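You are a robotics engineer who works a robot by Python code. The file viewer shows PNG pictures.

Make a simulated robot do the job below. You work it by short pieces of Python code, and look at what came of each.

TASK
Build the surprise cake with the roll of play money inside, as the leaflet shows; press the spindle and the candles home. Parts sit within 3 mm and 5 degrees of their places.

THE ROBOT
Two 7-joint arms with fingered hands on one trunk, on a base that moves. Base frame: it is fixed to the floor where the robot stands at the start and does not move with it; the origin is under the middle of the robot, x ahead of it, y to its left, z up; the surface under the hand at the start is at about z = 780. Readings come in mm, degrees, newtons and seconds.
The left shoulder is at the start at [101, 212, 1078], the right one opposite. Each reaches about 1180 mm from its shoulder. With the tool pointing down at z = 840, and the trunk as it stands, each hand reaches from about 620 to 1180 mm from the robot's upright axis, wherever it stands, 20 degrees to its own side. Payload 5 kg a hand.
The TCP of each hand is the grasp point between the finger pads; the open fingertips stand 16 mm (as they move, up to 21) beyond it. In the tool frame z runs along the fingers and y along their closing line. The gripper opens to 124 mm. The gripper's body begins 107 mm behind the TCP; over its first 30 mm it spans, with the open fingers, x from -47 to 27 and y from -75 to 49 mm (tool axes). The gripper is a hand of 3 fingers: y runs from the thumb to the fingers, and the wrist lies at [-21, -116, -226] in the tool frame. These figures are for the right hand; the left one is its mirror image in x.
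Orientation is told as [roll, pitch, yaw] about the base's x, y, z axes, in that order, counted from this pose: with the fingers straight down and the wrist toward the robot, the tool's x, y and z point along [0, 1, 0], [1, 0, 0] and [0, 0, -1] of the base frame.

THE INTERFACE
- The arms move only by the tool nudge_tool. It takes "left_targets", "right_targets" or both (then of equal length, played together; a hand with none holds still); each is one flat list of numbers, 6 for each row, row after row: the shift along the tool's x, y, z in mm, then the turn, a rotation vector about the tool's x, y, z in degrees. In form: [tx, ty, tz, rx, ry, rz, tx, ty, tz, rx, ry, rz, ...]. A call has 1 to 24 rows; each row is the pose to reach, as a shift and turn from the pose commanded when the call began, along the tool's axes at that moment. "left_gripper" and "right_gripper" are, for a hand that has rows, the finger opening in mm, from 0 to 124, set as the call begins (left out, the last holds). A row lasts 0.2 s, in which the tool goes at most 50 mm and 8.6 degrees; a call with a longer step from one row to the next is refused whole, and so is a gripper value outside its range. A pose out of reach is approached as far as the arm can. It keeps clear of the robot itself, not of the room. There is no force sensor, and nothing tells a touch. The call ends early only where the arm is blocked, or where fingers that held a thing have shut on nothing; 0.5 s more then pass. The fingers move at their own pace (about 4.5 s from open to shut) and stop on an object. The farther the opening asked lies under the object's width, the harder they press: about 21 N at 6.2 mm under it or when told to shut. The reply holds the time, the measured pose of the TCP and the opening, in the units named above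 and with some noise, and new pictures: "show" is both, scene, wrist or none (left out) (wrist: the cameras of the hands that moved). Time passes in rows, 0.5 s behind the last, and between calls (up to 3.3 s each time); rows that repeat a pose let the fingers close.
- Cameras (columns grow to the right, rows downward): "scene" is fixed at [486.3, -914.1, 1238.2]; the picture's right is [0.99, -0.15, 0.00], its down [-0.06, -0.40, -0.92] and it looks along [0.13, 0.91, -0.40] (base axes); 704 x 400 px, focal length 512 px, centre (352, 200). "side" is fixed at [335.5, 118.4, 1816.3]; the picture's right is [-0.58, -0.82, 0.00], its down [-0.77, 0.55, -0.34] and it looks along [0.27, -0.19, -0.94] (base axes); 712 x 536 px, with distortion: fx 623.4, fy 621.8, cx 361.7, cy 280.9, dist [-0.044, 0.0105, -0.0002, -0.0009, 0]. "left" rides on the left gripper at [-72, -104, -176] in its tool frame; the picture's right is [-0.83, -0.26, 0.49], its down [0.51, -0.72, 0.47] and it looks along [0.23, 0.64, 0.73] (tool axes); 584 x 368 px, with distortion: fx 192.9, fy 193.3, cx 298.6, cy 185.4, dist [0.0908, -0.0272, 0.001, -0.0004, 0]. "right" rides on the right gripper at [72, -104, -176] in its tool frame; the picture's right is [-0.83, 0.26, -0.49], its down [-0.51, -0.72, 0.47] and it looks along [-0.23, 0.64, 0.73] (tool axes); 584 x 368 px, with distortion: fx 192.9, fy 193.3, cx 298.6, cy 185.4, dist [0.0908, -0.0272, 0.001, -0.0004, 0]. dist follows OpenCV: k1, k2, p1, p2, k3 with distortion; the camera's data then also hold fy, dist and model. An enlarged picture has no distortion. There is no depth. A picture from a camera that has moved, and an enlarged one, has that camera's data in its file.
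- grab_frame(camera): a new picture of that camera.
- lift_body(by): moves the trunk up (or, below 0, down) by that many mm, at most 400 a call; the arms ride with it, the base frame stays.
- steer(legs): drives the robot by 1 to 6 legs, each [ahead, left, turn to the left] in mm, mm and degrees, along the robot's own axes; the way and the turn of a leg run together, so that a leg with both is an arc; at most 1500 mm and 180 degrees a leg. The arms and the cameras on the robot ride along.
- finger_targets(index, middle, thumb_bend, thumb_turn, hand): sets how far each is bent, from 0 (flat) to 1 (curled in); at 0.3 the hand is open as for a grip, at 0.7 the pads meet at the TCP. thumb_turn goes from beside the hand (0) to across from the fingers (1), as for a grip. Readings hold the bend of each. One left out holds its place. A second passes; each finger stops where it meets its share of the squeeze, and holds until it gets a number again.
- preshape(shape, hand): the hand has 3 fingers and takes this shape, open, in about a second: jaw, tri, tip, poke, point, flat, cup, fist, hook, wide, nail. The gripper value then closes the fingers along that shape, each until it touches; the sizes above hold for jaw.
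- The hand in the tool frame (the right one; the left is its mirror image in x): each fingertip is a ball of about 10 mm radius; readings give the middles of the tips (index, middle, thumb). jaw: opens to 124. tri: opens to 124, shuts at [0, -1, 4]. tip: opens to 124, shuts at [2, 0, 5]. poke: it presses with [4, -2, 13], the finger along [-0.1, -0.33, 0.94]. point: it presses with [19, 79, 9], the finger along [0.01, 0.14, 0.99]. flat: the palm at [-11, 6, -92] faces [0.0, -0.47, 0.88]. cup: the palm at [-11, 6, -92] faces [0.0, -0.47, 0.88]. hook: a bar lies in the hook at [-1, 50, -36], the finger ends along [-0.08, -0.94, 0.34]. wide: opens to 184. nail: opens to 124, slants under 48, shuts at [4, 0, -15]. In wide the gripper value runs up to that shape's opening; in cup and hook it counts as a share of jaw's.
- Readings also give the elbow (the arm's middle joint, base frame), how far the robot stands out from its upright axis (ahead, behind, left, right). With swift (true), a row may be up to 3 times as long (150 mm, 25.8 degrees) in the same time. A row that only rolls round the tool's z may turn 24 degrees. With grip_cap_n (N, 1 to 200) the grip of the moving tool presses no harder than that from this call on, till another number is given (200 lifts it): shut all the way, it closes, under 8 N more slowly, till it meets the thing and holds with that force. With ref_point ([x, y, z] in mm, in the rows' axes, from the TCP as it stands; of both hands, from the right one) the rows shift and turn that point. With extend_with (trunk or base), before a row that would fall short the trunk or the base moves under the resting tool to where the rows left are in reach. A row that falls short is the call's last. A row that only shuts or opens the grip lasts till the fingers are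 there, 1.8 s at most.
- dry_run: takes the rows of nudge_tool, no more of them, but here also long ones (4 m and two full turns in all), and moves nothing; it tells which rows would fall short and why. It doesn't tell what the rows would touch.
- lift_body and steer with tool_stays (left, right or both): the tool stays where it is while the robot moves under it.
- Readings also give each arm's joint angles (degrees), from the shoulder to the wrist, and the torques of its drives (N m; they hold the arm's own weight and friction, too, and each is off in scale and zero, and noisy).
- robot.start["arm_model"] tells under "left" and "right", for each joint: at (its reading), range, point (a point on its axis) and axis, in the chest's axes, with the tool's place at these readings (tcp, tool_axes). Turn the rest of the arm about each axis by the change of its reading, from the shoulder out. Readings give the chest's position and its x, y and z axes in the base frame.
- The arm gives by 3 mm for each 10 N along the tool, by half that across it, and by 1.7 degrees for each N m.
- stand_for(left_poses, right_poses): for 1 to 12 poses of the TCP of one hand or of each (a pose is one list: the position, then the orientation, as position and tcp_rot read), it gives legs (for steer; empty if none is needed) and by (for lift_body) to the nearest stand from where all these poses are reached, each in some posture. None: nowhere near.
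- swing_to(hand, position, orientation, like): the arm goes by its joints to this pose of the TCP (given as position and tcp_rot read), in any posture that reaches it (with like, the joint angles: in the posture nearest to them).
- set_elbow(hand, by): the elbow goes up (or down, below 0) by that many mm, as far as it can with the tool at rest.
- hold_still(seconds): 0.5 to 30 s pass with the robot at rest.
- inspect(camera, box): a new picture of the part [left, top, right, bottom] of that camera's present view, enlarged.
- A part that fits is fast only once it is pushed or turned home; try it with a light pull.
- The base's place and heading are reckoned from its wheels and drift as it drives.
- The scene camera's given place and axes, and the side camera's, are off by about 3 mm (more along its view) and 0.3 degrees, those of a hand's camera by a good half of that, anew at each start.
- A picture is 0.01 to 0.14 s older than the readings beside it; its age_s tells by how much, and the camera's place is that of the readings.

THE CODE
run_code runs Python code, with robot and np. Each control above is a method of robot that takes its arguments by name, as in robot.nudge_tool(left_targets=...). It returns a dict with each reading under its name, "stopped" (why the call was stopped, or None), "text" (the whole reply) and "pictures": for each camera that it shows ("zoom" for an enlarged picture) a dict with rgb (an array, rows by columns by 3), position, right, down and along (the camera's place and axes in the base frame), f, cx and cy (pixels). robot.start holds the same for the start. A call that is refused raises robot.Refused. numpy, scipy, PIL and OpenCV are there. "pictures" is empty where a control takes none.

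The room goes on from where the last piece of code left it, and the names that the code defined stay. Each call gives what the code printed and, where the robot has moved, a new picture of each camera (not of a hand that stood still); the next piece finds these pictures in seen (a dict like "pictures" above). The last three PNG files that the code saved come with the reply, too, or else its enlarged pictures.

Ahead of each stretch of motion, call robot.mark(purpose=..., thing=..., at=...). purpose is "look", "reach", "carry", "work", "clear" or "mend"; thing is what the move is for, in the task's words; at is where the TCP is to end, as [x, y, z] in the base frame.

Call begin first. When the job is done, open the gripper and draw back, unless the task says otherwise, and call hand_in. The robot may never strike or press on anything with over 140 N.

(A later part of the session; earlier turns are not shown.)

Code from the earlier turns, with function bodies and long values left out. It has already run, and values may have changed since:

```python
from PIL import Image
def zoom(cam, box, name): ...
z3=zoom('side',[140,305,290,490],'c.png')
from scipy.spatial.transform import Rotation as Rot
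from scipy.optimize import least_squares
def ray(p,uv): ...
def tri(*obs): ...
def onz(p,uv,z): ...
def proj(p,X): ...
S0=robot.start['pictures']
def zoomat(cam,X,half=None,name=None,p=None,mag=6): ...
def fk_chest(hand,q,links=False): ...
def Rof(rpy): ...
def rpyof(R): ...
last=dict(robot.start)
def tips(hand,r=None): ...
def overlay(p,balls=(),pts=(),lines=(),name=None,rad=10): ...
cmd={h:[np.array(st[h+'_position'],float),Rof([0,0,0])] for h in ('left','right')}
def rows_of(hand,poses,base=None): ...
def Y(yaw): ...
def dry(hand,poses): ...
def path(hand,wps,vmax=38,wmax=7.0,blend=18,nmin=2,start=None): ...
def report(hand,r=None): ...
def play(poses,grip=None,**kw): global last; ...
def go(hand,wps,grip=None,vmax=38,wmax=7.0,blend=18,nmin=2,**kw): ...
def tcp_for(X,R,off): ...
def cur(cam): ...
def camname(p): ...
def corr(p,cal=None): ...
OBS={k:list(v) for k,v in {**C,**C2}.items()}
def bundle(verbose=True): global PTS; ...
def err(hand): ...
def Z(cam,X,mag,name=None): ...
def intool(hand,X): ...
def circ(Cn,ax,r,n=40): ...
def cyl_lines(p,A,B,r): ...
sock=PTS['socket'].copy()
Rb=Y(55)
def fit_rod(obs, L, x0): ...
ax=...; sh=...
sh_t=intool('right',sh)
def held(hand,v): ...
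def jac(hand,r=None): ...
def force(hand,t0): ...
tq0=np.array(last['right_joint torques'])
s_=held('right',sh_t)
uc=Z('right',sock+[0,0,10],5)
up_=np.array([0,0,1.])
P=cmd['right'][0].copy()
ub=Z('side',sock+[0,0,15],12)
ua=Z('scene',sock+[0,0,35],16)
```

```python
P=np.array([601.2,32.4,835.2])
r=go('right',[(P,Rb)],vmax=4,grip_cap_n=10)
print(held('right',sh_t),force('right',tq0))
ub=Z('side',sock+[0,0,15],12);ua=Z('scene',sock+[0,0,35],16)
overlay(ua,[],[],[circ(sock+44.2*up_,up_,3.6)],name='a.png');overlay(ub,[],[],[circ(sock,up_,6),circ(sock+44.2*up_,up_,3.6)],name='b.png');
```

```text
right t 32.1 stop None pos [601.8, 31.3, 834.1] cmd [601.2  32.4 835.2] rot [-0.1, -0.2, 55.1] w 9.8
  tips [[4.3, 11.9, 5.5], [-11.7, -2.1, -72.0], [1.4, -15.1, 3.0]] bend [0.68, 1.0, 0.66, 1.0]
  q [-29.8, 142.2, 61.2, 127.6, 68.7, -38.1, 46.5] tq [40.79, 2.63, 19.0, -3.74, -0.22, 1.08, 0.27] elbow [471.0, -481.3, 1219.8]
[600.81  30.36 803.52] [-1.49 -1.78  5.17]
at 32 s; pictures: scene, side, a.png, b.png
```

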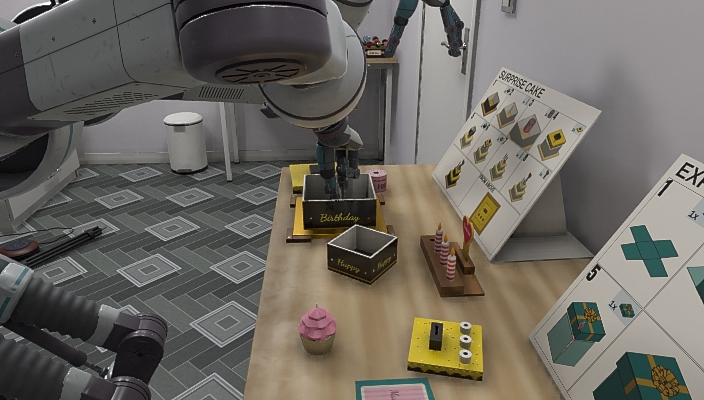

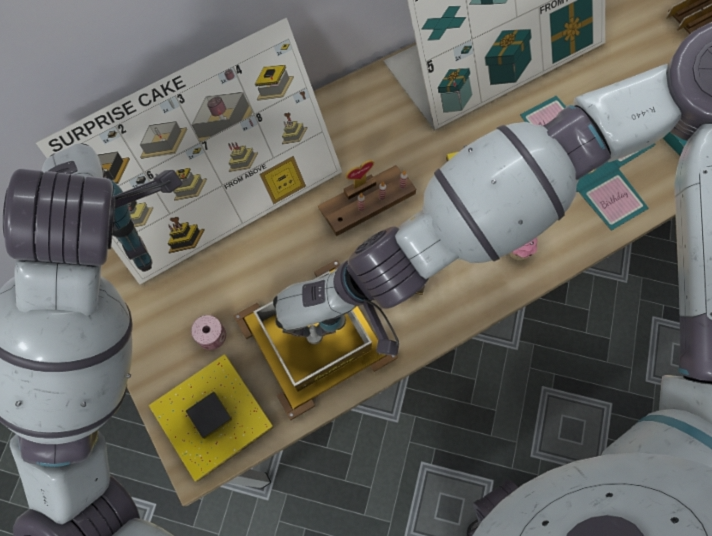

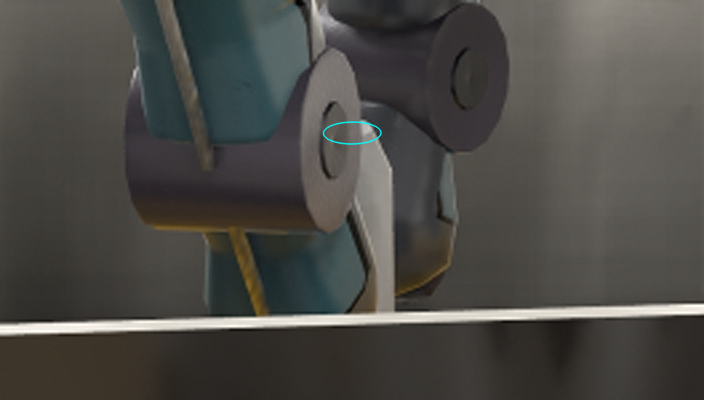

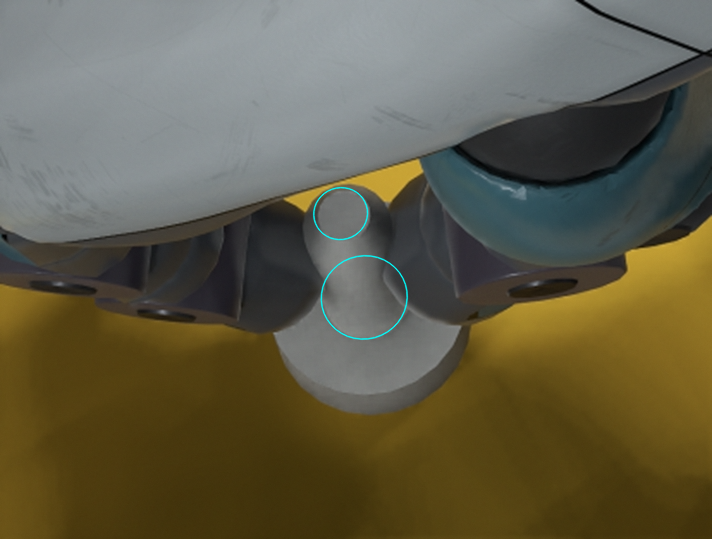

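```python
print('L1');r=dry('left',[([705,174,900],Y(-50)),([705,174,819],Y(-50)),([705,174,920],Y(-50)),([600,31,920],Y(-65)),([600,31,840],Y(-65)),([600,31,900],Y(-65)),([584,243,880],Y(-89)),([584,243,815],Y(-89)),([584,243,910],Y(-89)),([600,31,910],Y(-94.7)),([600,31,870],Y(-94.7))])
print('L2');r=dry('left',[([705,174,900],Y(-50)),([705,174,819],Y(-50)),([705,174,920],Y(-50)),([600,31,920],Y(-50)),([600,31,840],Y(-50)),([600,31,900],Y(-50)),([584,243,880],Y(1)),([584,243,815],Y(1)),([584,243,910],Y(1)),([600,31,910],Y(-4.7)),([600,31,870],Y(-4.7))])
print('R1');r=dry('right',[([600,31,900],Y(55)),([630,-190,1020],Y(47)),([617,-163,820],Y(47)),([617,-163,940],Y(47)),([600,31,940],Y(85.3)),([600,31,890],Y(85.3)),([600,31,960],Y(85.3)),([689,-394,950],Y(69.3)),([689,-394,797],Y(69.3)),([689,-394,950],Y(69.3)),([640,-200,960],Y(-10)),([600,31,960],Y(-94.7)),([600,31,908],Y(-94.7))])
print('R2');r=dry('right',[([600,31,900],Y(55)),([630,-190,1020],Y(47)),([617,-163,820],Y(47)),([617,-163,940],Y(47)),([600,31,940],Y(-4.7)),([600,31,890],Y(-4.7)),([600,31,960],Y(-4.7)),([689,-394,950],Y(-110.7)),([689,-394,797],Y(-110.7)),([689,-394,950],Y(-110.7)),([640,-200,960],Y(-10)),([600,31,960],Y(85.3)),([600,31,908],Y(85.3))])
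sd=corr(dict(S0['side']))
for uv in [(340,172),(143,283),(437,128),(605,45)]: print(onz(sd,uv,781))
print(tri((sd,(287,19)),(corr(dict(S0['scene'])),(602,111))),tri((sd,(38,144)),(corr(dict(S0['scene'])),(502,67))))
```

```text
L1
every row is in reach
left fingertips at the last pose, as now bent (base frame): [[586.0, -39.0, 866.0], [611.0, -41.0, 865.0], [607.0, 103.0, 868.0]]
L2
every row is in reach
left fingertips at the last pose, as now bent (base frame): [[671.0, 16.0, 866.0], [673.0, 41.0, 865.0], [529.0, 37.0, 868.0]]
R1
right hand would fall short: row 12, 13 (row 12: joint 2, 6 at its end (1 is at the shoulder); short by 115.0 mm and 41.0 degrees; another posture of the arm reaches the last pose; with extend_with the robot looks for a place from which the rows are in reach)
right fingertips at the last pose, as now bent (base frame): [[604.0, 18.0, 903.0], [589.0, 33.0, 979.0], [604.0, 45.0, 905.0]]
R2
right hand would fall short: row 5, 6, 7, 8 (row 5: joint 2 at its end (1 is at the shoulder); short by 15.0 mm and 4.0 degrees; another posture of the arm reaches the last pose; with extend_with the robot looks for a place from which the rows are in reach)
right fingertips at the last pose, as now bent (base frame): [[598.0, 43.0, 903.0], [613.0, 27.0, 979.0], [598.0, 16.0, 905.0]]
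[ 839.75 -185.79  781.  ]
[858.31 224.6  781.  ]
[ 811.22 -394.47  781.  ]
[ 770.95 -803.99  781.  ]
(array([ 984.26, -195.26, 1044.73]), [0.75, 0.75]) (array([1002.93,  220.69, 1045.06]), [0.15, 0.15])
at 32 s; pictures: scene, side
```

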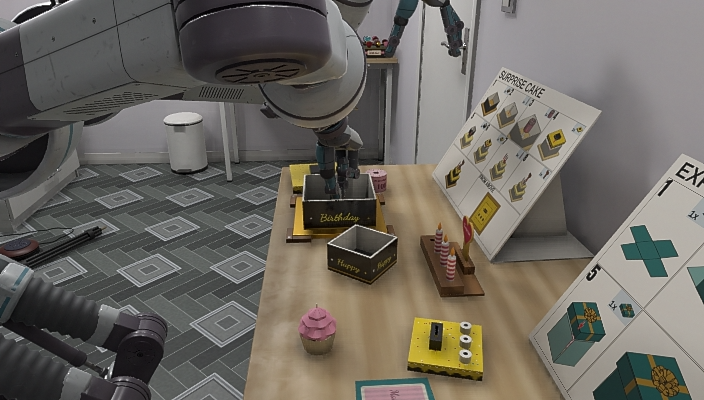

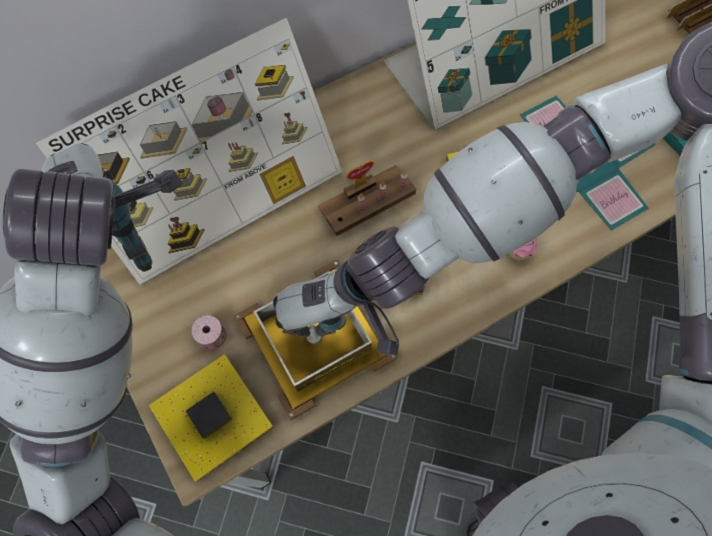

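```python
Rw=Y(47.4);Pwait=np.array([625,-180,1020.])
robot.mark(purpose='clear',thing='spindle',at=[float(x) for x in Pwait])
P=np.array([601.2,32.4,832.0])
r=play({'right':[(P,Rb)]*3},{'right':26})
roll=PTS['rolltop'].copy();Rr=Y(-55)
Pr=tcp_for(roll-[0,0,9],Rr,[3.7,0,4.5])
robot.mark(purpose='reach',thing='roll of play money',at=[float(x) for x in Pr])
pr_=path('right',[(P+[0,0,75],Rb),(Pwait,Rw)],vmax=28)
pl_=path('left',[(Pr+[0,0,100],Rr),(Pr+[0,0,32],Rr)],vmax=22)
r=play({'right':pr_,'left':pl_},{'left':70},grip_cap_n=12)
T=tips('left');print(T)
ua=Z('scene',roll+[0,0,15],7);ub=Z('side',roll+[0,0,15],6);uc=Z('left',roll,3)
for p,n in((ua,'a.png'),(ub,'b.png'),(uc,'c.png')): overlay(p,T,[roll],[circ(roll,up_,24.25)],name=n)
```

```text
right t 33.2 stop None pos [601.8, 31.7, 832.8] cmd [601.2  32.4 832. ] rot [-0.1, -0.2, 55.1] w 25.7
  tips [[3.2, 21.2, 5.2], [-12.3, -1.8, -68.1], [1.8, -23.0, 3.7]] bend [0.63, 0.99, 0.62, 1.0]
  q [-30.0, 142.3, 61.1, 127.5, 68.4, -38.1, 46.7] tq [39.06, 4.5, 17.06, -3.81, -0.37, 0.79, 0.22] elbow [473.1, -483.4, 1218.6]
right t 36.6 stop None pos [624.8, -180.4, 1019.6] cmd [ 625. -180. 1020.] rot [0.0, 0.2, 47.6] w 26.2
  tips [[1.6, 23.0, 5.7], [-12.8, -4.4, -56.9], [-0.7, -23.8, 3.2]] bend [0.6, 0.93, 0.61, 1.0]
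  q [-12.2, 115.9, 65.1, 123.9, 105.0, -54.9, 10.4] tq [30.65, 16.57, 17.07, -7.24, 0.0, 1.07, 0.1] elbow [290.4, -629.6, 1221.5]
left t 36.6 stop None pos [703.4, 171.0, 848.9] cmd [701.96 171.95 849.23] rot [0.2, 0.0, -54.9] w 70.0
  tips [[-7.3, 45.4, 5.3], [14.9, 43.7, 4.9], [-0.1, -45.8, 3.7]] bend [0.47, 0.48, 0.47, 0.99]
  q [84.2, 47.7, -35.0, 114.9, 75.0, -81.9, -5.3] tq [30.69, 9.94, 15.06, 3.57, 0.3, 1.36, 0.07] elbow [367.4, 550.6, 870.8]
[[723.55 129.67 843.57]
 [740.73 143.82 844.05]
 [676.99 208.42 845.2 ]]
at 37 s; pictures: scene, right, left, side, a.png, b.png, c.png
```

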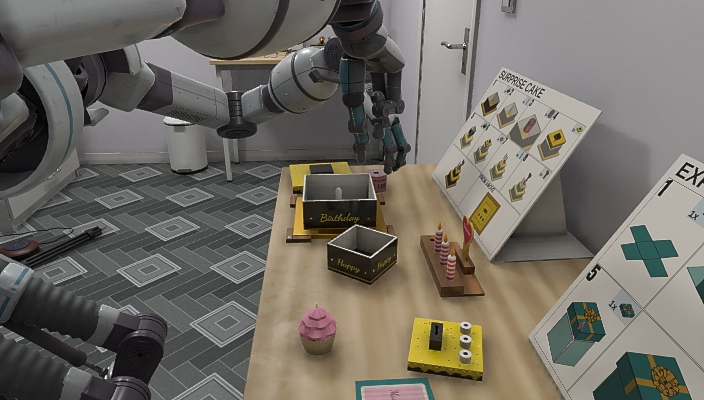

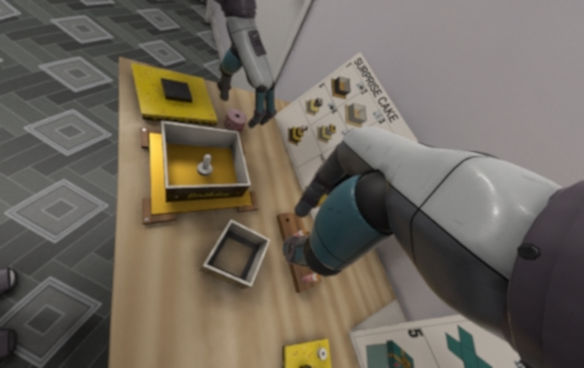

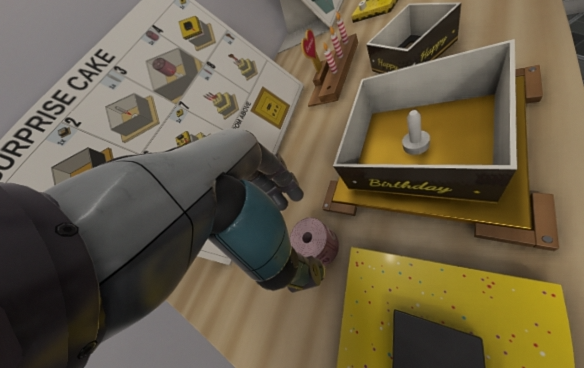

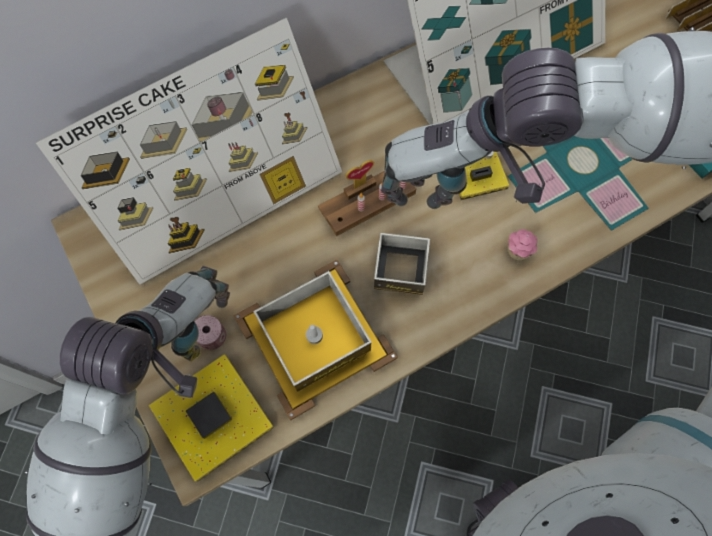

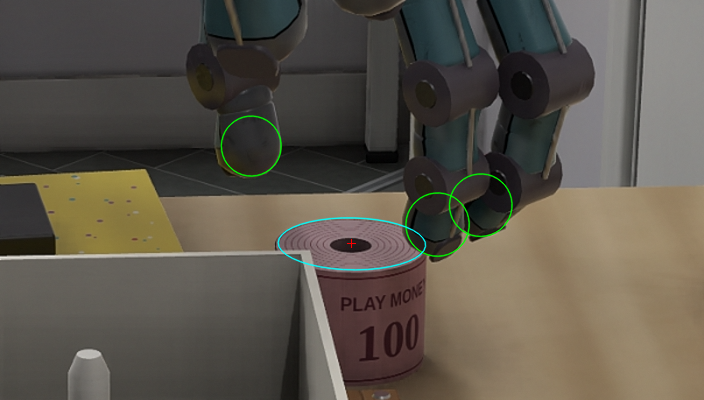

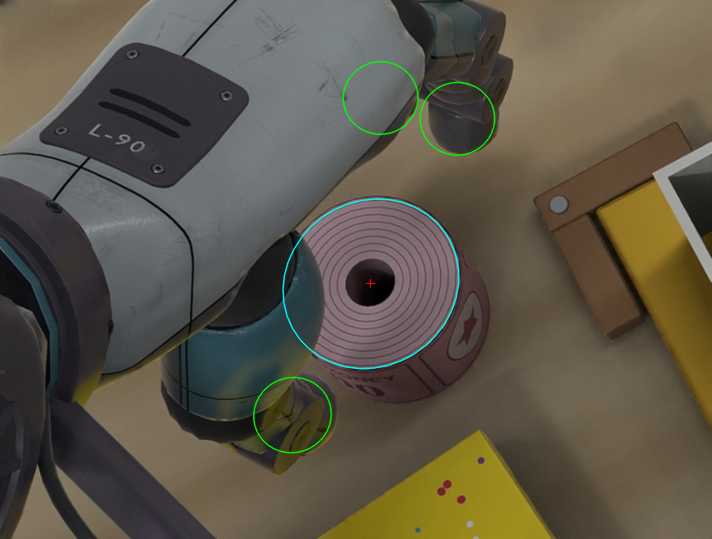

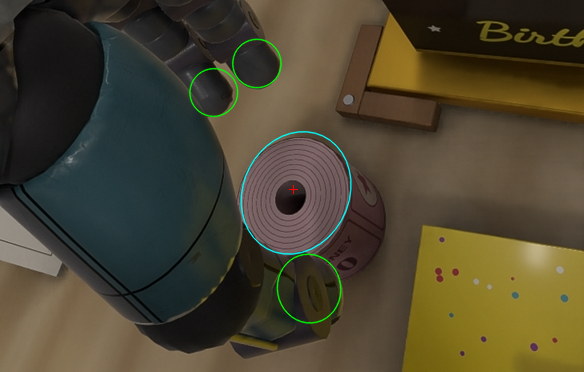

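```python
RAW={}
def Z(cam,X,mag,name=None):
    p=cur(cam) if cam in('left','right') else dict(S0[cam]);p['cam']=cam
    q=zoomat(cam,X,p=corr(p),mag=mag);q['cam']=cam
    if name: Image.fromarray(q['rgb']).save(name)
    c_=corr(q);c_['raw']=q
    return c_
stop_=sock+[0,0,44.2]
va=Z('scene',stop_,12);vb=Z('side',stop_,12);vc=Z('left',stop_-[0,0,15],6)
for p,n in((va,'a.png'),(vb,'b.png'),(vc,'c.png')): overlay(p,[],[stop_],[],name=n)
P=Pr-err('left')*[1,1,0]
r=go('left',[(P,Rr)],vmax=14)
r=play({'left':[(P,Rr)]},{'left':0},grip_cap_n=12)
```

```text
left t 38.1 stop None pos [701.5, 173.0, 816.5] cmd [700.52 172.9  817.23] rot [0.3, 0.0, -54.9] w 70.0
  tips [[-7.3, 45.4, 5.3], [14.9, 43.7, 4.9], [-0.1, -45.8, 3.7]] bend [0.47, 0.48, 0.47, 0.99]
  q [81.1, 48.2, -35.4, 114.9, 73.3, -79.3, -6.6] tq [29.17, 10.14, 14.29, 4.35, 0.38, 1.47, 0.03] elbow [354.6, 554.5, 860.4]
left t 40.0 stop None pos [701.6, 173.0, 816.4] cmd [700.52 172.9  817.23] rot [0.3, 0.0, -54.9] w 38.9
  tips [[-8.9, 26.7, 4.6], [14.2, 28.5, 5.9], [-0.2, -33.0, 4.0]] bend [0.59, 0.58, 0.57, 1.0]
  q [81.1, 48.2, -35.4, 114.9, 73.3, -79.3, -6.6] tq [30.38, 11.13, 13.77, 4.12, 0.41, 1.26, -0.08] elbow [354.6, 554.5, 860.4]
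at 40 s; pictures: scene, left, side, a.png, b.png, c.png
```

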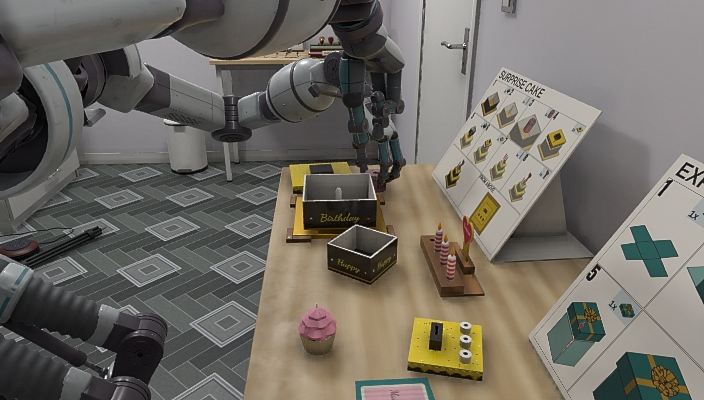

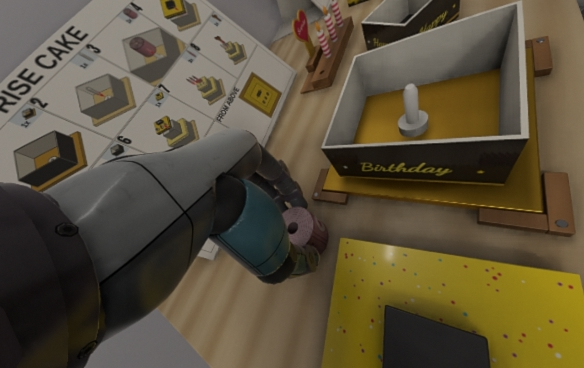

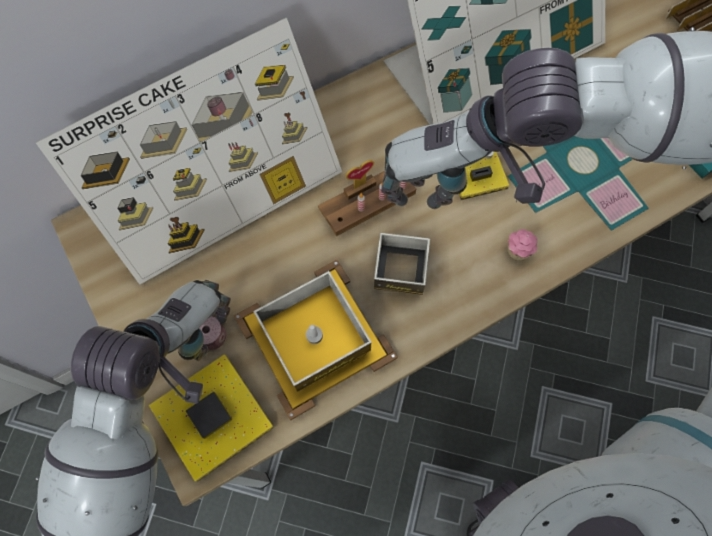

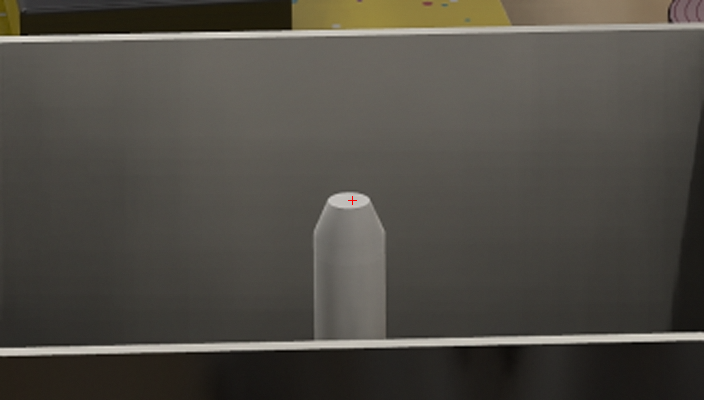

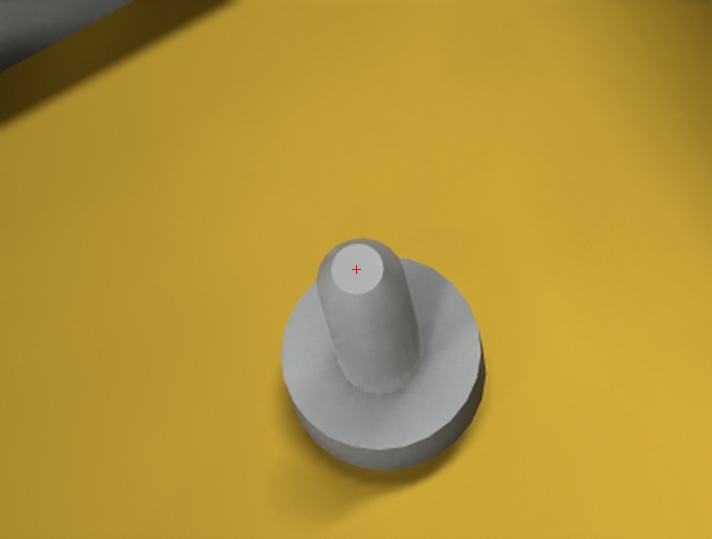

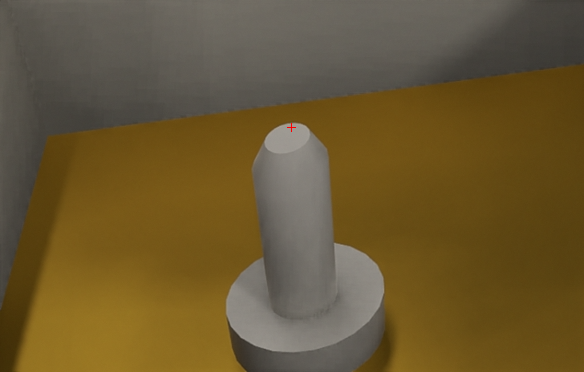

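```python
OBS['spin2']=[(va['raw'],(349,200)),(vb['raw'],(357,269)),(vc['raw'],(287,138))]
Rl=Y(-92)
Pl=tcp_for([600.4,31.4,834],Rl,[3.2,-1.5,4.5])
robot.mark(purpose='carry',thing='roll of play money',at=[float(x) for x in Pl])
P=cmd['left'][0]
up=[(P+[0,0,d],Rr) for d in (4,14)]
ps=up+path('left',[(P+[0,0,108],Rr),([Pl[0],Pl[1],922],Rl),([Pl[0],Pl[1],892],Rl)],vmax=28,blend=12,start=up[-1])
r=play({'left':ps})
X=np.array([600.4,31.4,872])
ua=Z('scene',X,9,'a.png');ub=Z('side',X,9,'b.png');uc=Z('left',X,3,'c.png')
```

```text
left t 43.5 stop None pos [598.1, 29.9, 892.7] cmd [597.15  30.01 892.  ] rot [-0.2, 0.1, -92.0] w 38.8
  tips [[-7.8, 24.7, 4.8], [15.7, 28.2, 3.9], [0.4, -32.7, 4.6]] bend [0.6, 0.58, 0.57, 1.0]
  q [91.7, 34.8, -40.8, 119.1, 89.7, -91.5, -20.1] tq [32.0, 3.33, 13.01, 2.28, 0.5, 1.3, 0.03] elbow [449.0, 467.7, 867.4]
at 43 s; pictures: scene, left, side, a.png, b.png, c.png
```

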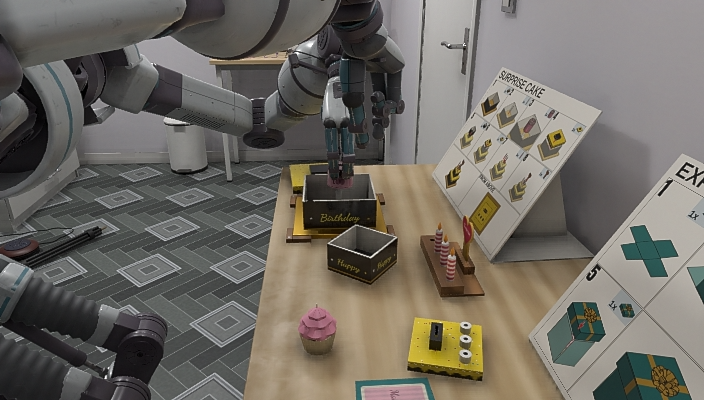

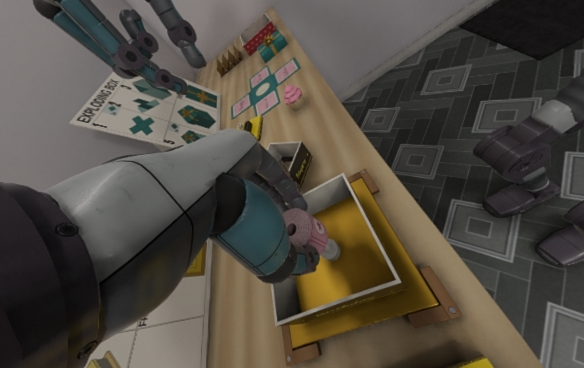

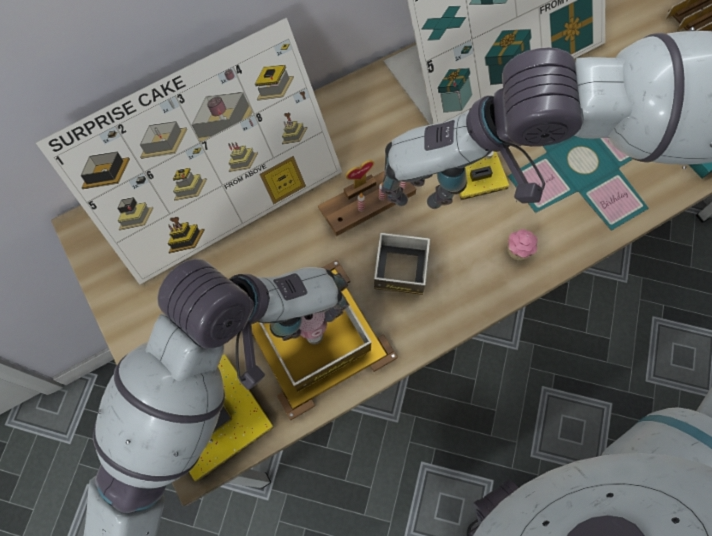

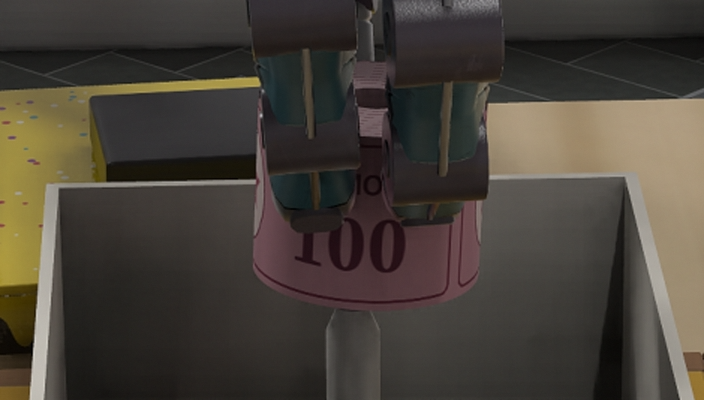

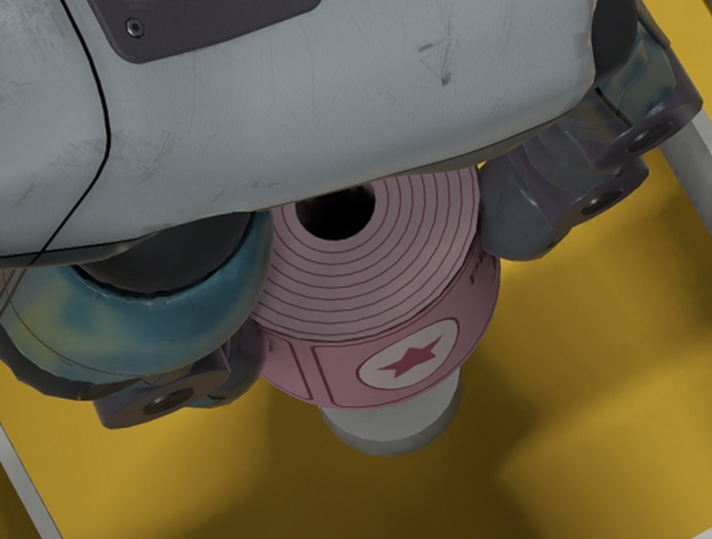

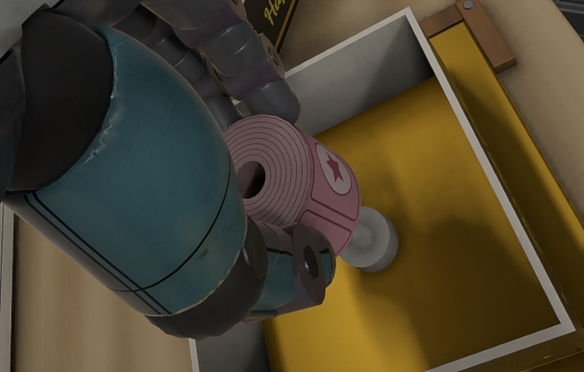

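```python
def dist_poly(pl,uv):
    a=pl[:-1];b=pl[1:];uv=np.array(uv,float);t=np.clip(((uv-a)*(b-a)).sum(1)/(((b-a)**2).sum(1)+1e-12),0,1)
    d=uv-(a+t[:,None]*(b-a));n=np.linalg.norm(d,axis=1);i=n.argmin();e=(b-a)[i]
    return n[i]*np.sign(e[0]*d[i,1]-e[1]*d[i,0])
E=[(ua,0,[(254,268),(280,293),(330,306),(365,309),(410,307),(455,297),(478,278)]),(ua,1,[(372,137),(372,61)]),
   (ub,1,[(478,200),(465,260),(430,305),(380,334),(330,342),(280,334)]),(ub,0,[(501,265),(490,325),(460,368),(410,400),(355,409),(300,400),(265,379)])]
def f(x):
    ax=np.array([x[3],x[4],1]);ax/=np.linalg.norm(ax);out=[]
    for p,k,uvs in E:
        pl=proj(p,circ(x[:3]+k*x[6]*ax,ax,x[5],120));out+=[dist_poly(pl,uv) for uv in uvs]
    out+=list(proj(ub,x[:3]+x[6]*ax)[0]-[335,201])
    return np.array(out)
s=least_squares(f,[602,31,857,0,0,24.5,41]);x=s.x;ax=np.array([x[3],x[4],1]);ax/=np.linalg.norm(ax)
print(x,np.degrees(ax[:2]),s.fun)
print(tri((va,(349,200)),(vb,(357,269))))
for p,n in((ua,'a.png'),(ub,'b.png'),(uc,'c.png')): overlay(p,[],[stop_],cyl_lines(p,x[:3],x[:3]+x[6]*ax,x[5]),name=n)
rollb=x[:3].copy();rollh=x[6]
```

```text
[603.22  29.96 856.32   0.06   0.01  24.95  39.81] [3.37 0.32] [ 0.27  1.79  0.33 -0.42 -1.2  -0.6   0.21  0.78  0.33 -2.25  0.09  0.58  0.7  -0.22 -0.3   0.04  0.64  0.6   0.08 -1.58  0.34  0.64 -0.43  1.47]
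(array([600.39,  31.36, 847.01]), [0.18, 0.18])
at 43 s; pictures: a.png, b.png, c.png
```

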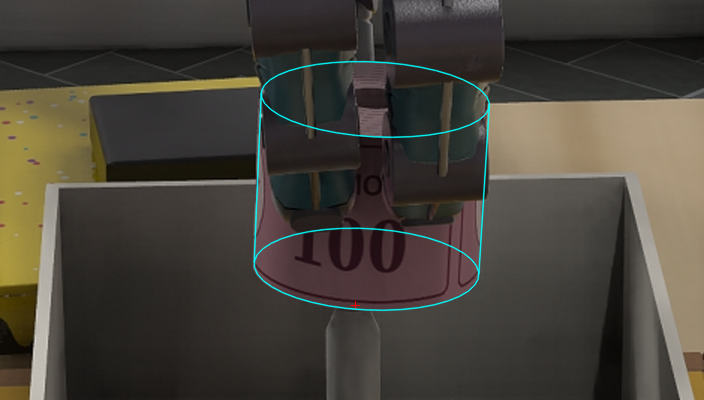

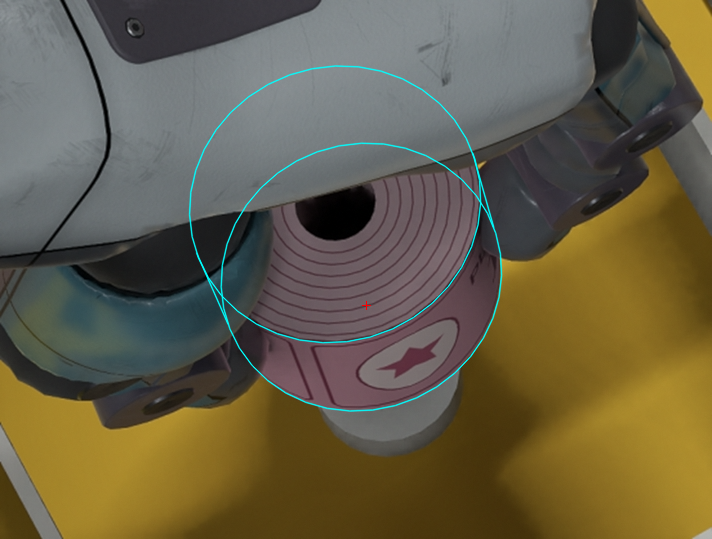

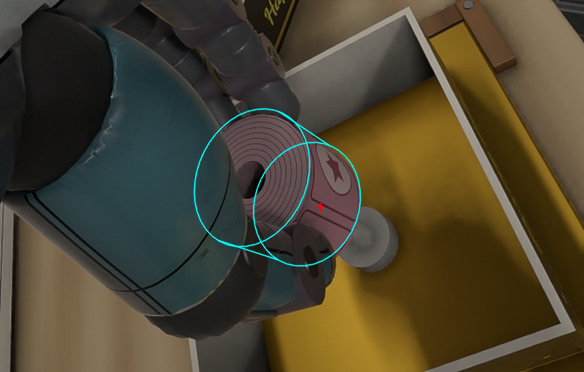

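```python
def align(a,b=(0,0,1.)):
    a=np.array(a)/np.linalg.norm(a);v=np.cross(a,b);s=np.linalg.norm(v)
    return np.eye(3) if s<1e-9 else Rot.from_rotvec(v/s*np.arctan2(s,a@np.array(b))).as_matrix()
def moved(hand,frm,to,dR):
    P,R=cmd[hand];return np.array(to,float)+dR@(P-np.array(frm)),dR@R
rb_t=intool('left',rollb);rax_t=ax@Rof(last['left_tcp_rot'])
P,R=moved('left',rollb,[600.2,31.4,849],align(ax))
r=go('left',[(P,R)],vmax=4,wmax=1.5)
print(held('left',rb_t),np.degrees(Rof(last['left_tcp_rot'])@rax_t)[:2])
tq0=np.array(last['left_joint torques'])
e=np.array([600.4,31.4,0])-held('left',rb_t)*[1,1,0]
if np.linalg.norm(e)<2.2:
    dz=held('left',rb_t)[2]-803.0
    r=go('left',[(P+e*0.8-[0,0,4],R),(P+e*0.8-[0,0,dz],R)],vmax=6,blend=1)
    print(held('left',rb_t),force('left',tq0))
X=np.array([600.4,31.4,838])
ua=Z('scene',X,8,'a.png');ub=Z('side',X,7,'b.png');uc=Z('left',X,3,'c.png')
```

```text
left t 44.8 stop None pos [593.4, 31.6, 883.2] cmd [592.04  31.25 884.26] rot [3.3, 0.3, -92.0] w 38.8
  tips [[-7.8, 24.7, 4.8], [15.7, 28.2, 3.9], [0.4, -32.7, 4.6]] bend [0.6, 0.58, 0.57, 1.0]
  q [90.4, 35.9, -40.9, 121.9, 86.8, -90.0, -20.8] tq [31.76, 4.08, 13.5, 1.58, 0.63, 1.46, -0.06] elbow [441.3, 472.1, 862.5]
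[600.73  31.71 847.2 ] [-0.13  0.24]
left t 47.3 stop None pos [592.6, 30.3, 838.6] cmd [591.77  31.01 840.06] rot [3.2, 0.3, -92.0] w 40.1
  tips [[-7.8, 24.7, 4.8], [14.4, 28.3, 4.3], [-1.0, -32.8, 3.1]] bend [0.6, 0.59, 0.57, 1.0]
  q [86.3, 36.8, -42.3, 122.1, 83.7, -87.4, -23.4] tq [31.76, 4.26, 14.44, 2.84, 0.64, 1.3, 0.01] elbow [423.8, 479.6, 840.5]
[599.87  30.41 802.59] [-0.65  1.19  1.55]
at 47 s; pictures: scene, left, side, a.png, b.png, c.png
```

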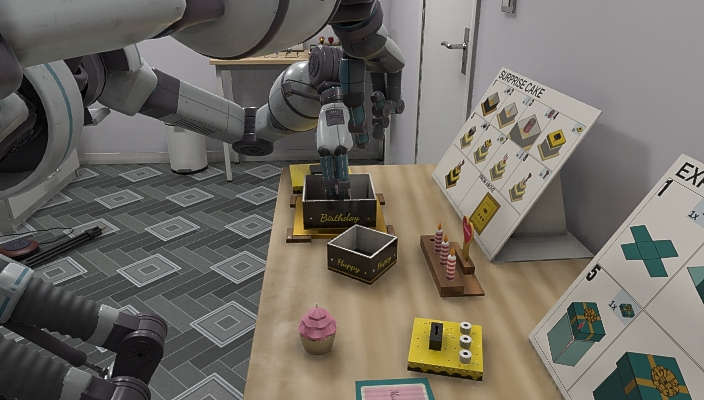

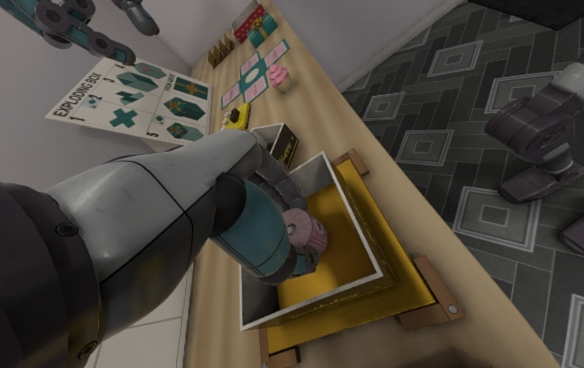

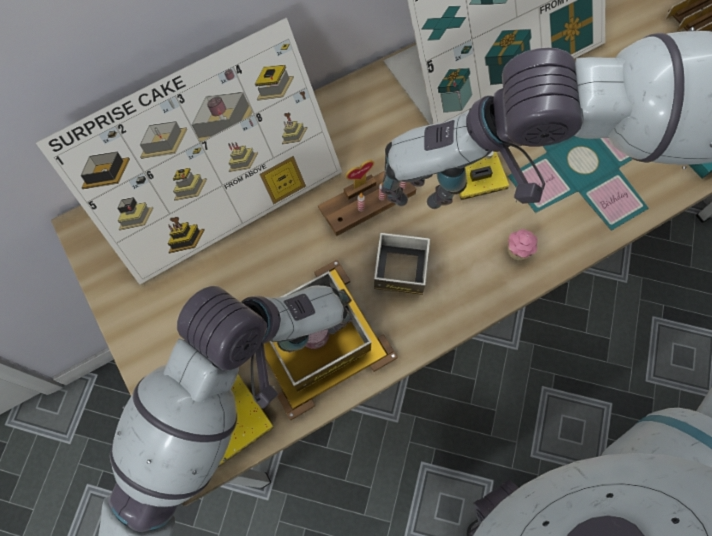

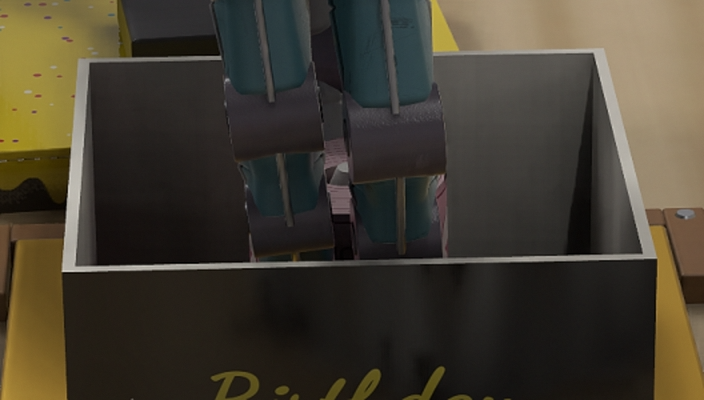

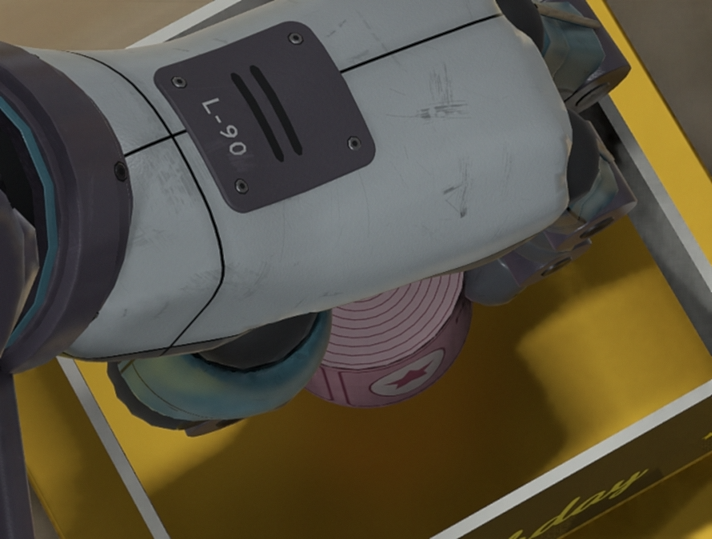

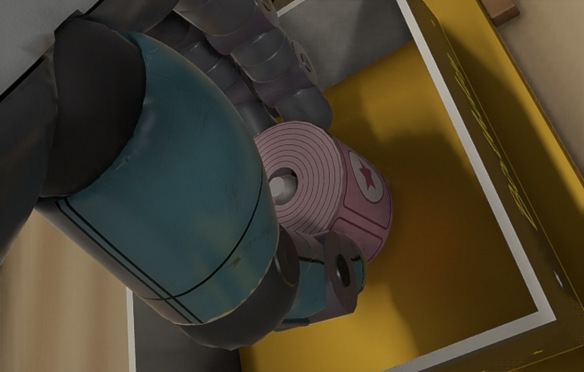

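```python
def sqfit(P4):
    P4=np.array(P4);c=P4.mean(0);d=P4-c;ang=np.degrees(np.angle(np.mean(np.exp(4j*(np.arctan2(d[:,1],d[:,0])-np.pi/4))))/4)
    return c,ang,np.linalg.norm(d[:,:2],axis=1).mean()*2**.5
z3c=corr(z3)
print(sqfit([onz(z3c,uv,813.7) for uv in [(272,307),(354,251),(404,328),(323,387)]]))
print(sqfit([onz(z3c,uv,799.8) for uv in [(165,292),(386,142),(523,351),(300,511)]]))
print(sqfit([PTS[k] for k in('box++','box+-','box--','box-+')]))
bc,ba,bs=sqfit([onz(z3c,uv,813.7) for uv in [(272,307),(354,251),(404,328),(323,387)]])
Rd=Y(-89);Pd=tcp_for([bc[0],bc[1],812],Rd,[2,-1.5,4.5])
P,R=cmd['left']
robot.mark(purpose='clear',thing='roll of play money',at=[float(x) for x in P+[0,0,60]])
r=play({'left':[(P,R)]},{'left':55})
robot.mark(purpose='reach',thing='big lid',at=[float(x) for x in Pd])
ps=path('left',[(P+[0,0,62],R),([Pd[0],Pd[1],895],Rd),(Pd+[0,0,22],Rd)],vmax=28,blend=12)
k=next(i for i,(p_,_) in enumerate(ps) if p_[2]>880)
print(k,len(ps))
r=play({'left':ps[:k+1]})
r=play({'left':ps[k+1:]},{'left':72})
T=tips('left');print(T)
ua=Z('scene',bc+[0,0,15],8);ub=Z('side',bc,5);uc=Z('left',bc,3)
for p,n in((ua,'a.png'),(ub,'b.png'),(uc,'c.png')): overlay(p,T,[bc],[],name=n)
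```

```text
(array([584.63, 243.53, 813.7 ]), np.float64(1.068228255181043), np.float64(52.77650046518375))
(array([584.87, 243.59, 799.8 ]), np.float64(0.7390836310200932), np.float64(145.11888736758806))
(array([600.53,  31.2 , 850.96]), np.float64(-4.582807824134992), np.float64(138.88602971646748))
left t 48.8 stop None pos [592.7, 30.3, 839.1] cmd [591.77  31.01 840.06] rot [3.2, 0.3, -92.0] w 55.0
  tips [[-8.8, 37.3, 4.3], [16.4, 37.3, 4.0], [0.6, -37.2, 3.8]] bend [0.53, 0.53, 0.52, 1.0]
  q [86.4, 36.8, -42.2, 122.1, 83.7, -87.4, -23.4] tq [30.17, 3.19, 13.57, 3.05, 0.67, 1.35, 0.05] elbow [423.8, 479.6, 840.5]
2 14
left t 49.9 stop None pos [592.3, 32.6, 892.2] cmd [591.68  33.08 892.88] rot [3.3, 0.3, -92.0] w 55.4
  tips [[-8.8, 37.3, 4.3], [16.4, 37.3, 4.0], [0.6, -37.2, 3.8]] bend [0.52, 0.53, 0.52, 1.0]
  q [91.1, 35.8, -40.4, 121.9, 87.6, -90.6, -20.3] tq [32.01, 3.73, 12.6, 1.53, 0.54, 1.18, 0.09] elbow [444.6, 474.0, 871.1]
left t 52.6 stop None pos [583.7, 240.0, 838.9] cmd [582.66 241.99 838.5 ] rot [0.0, -0.2, -89.1] w 68.8
  tips [[-9.6, 45.0, 4.3], [16.2, 44.2, 5.0], [0.2, -45.5, 4.3]] bend [0.47, 0.47, 0.49, 1.0]
  q [73.9, 58.5, -26.2, 119.8, 100.5, -87.1, -40.6] tq [22.82, 15.93, 14.31, 1.76, 0.9, 1.04, -0.06] elbow [284.6, 610.7, 887.1]
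[[574.81 194.84 834.76]
 [600.59 196.04 834.05]
 [583.19 285.48 834.44]]
at 53 s; pictures: scene, left, side, a.png, b.png, c.png
```

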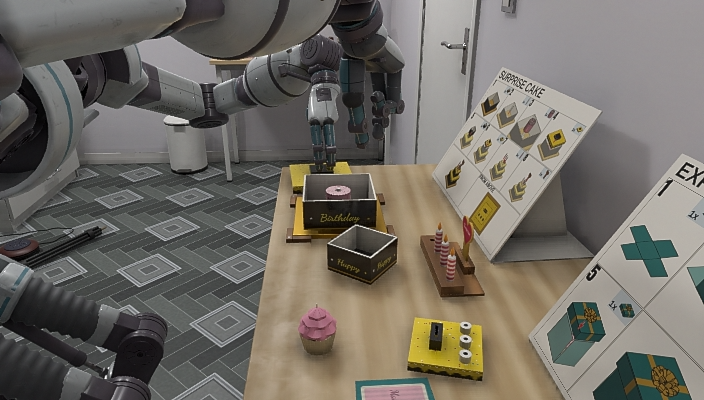

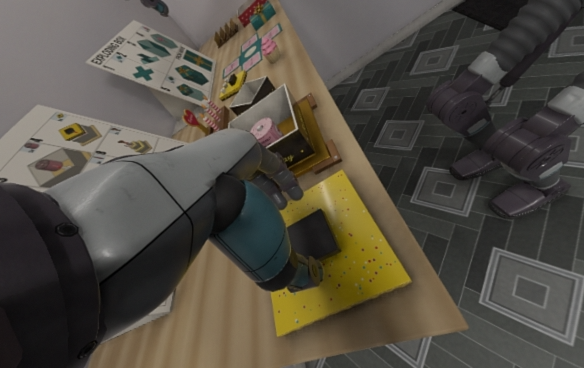

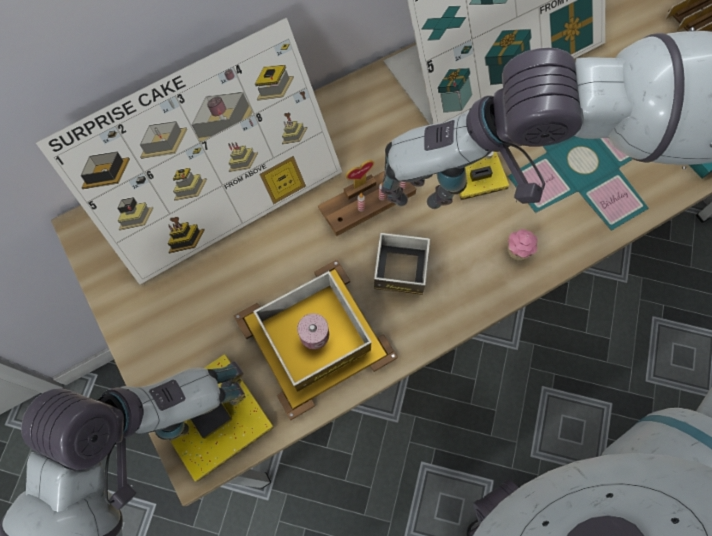

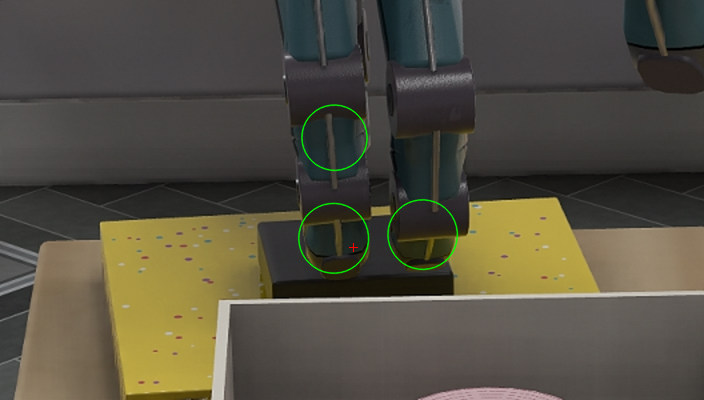

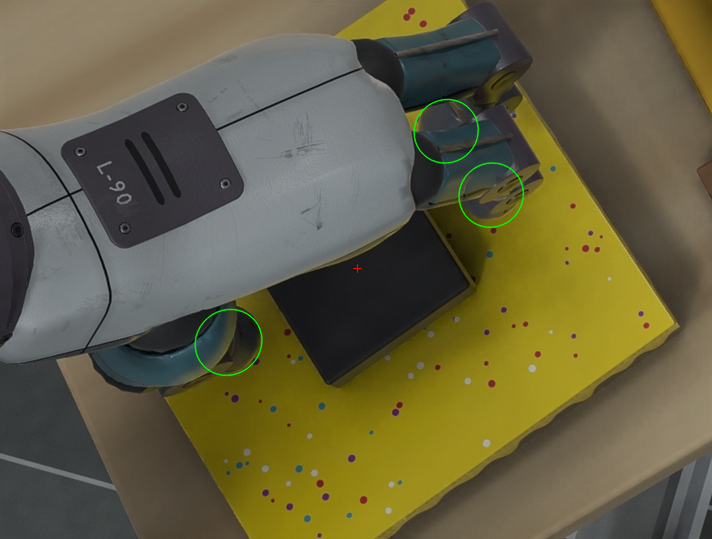

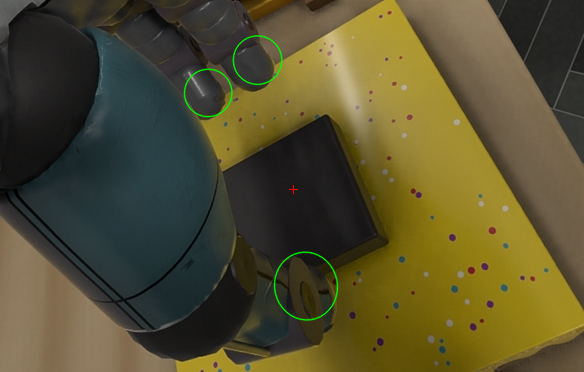

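```python
bx=np.array([600.5,31.2,851])
va=Z('scene',bx,8,'a.png');vb=Z('side',bx,4.2,'b.png')
tq0=np.array(last['left_joint torques'])
P=np.array([582.0,243.0,815.8])
r=go('left',[(P,Rd)],vmax=8)
print(force('left',tq0))
r=play({'left':[(P,Rd)]},{'left':0},grip_cap_n=16)
print(force('left',tq0))
uc=Z('left',bc,3.5);overlay(uc,tips('left'),[bc],name='c.png');
```

```text
left t 54.0 stop None pos [582.2, 243.1, 814.6] cmd [582.  243.  815.8] rot [0.0, -0.2, -89.1] w 68.8
  tips [[-9.6, 45.0, 4.3], [16.2, 44.2, 5.0], [0.2, -45.5, 4.3]] bend [0.47, 0.47, 0.49, 1.0]
  q [71.3, 58.9, -26.4, 119.8, 99.1, -85.4, -42.3] tq [22.97, 16.71, 14.34, 2.83, 1.09, 1.12, 0.02] elbow [276.0, 614.4, 881.8]
[-0.58 -0.4   0.94]
left t 55.8 stop None pos [582.2, 243.1, 814.7] cmd [582.  243.  815.8] rot [0.0, -0.2, -89.1] w 48.1
  tips [[-9.3, 33.4, 4.3], [15.3, 34.7, 5.1], [-0.1, -36.2, 3.3]] bend [0.55, 0.55, 0.55, 1.0]
  q [71.3, 58.9, -26.4, 119.8, 99.1, -85.4, -42.3] tq [23.13, 15.81, 13.99, 2.06, 1.01, 0.83, 0.11] elbow [276.0, 614.4, 881.8]
[-1.15  0.2   0.29]
at 56 s; pictures: scene, left, side, a.png, b.png, c.png
```

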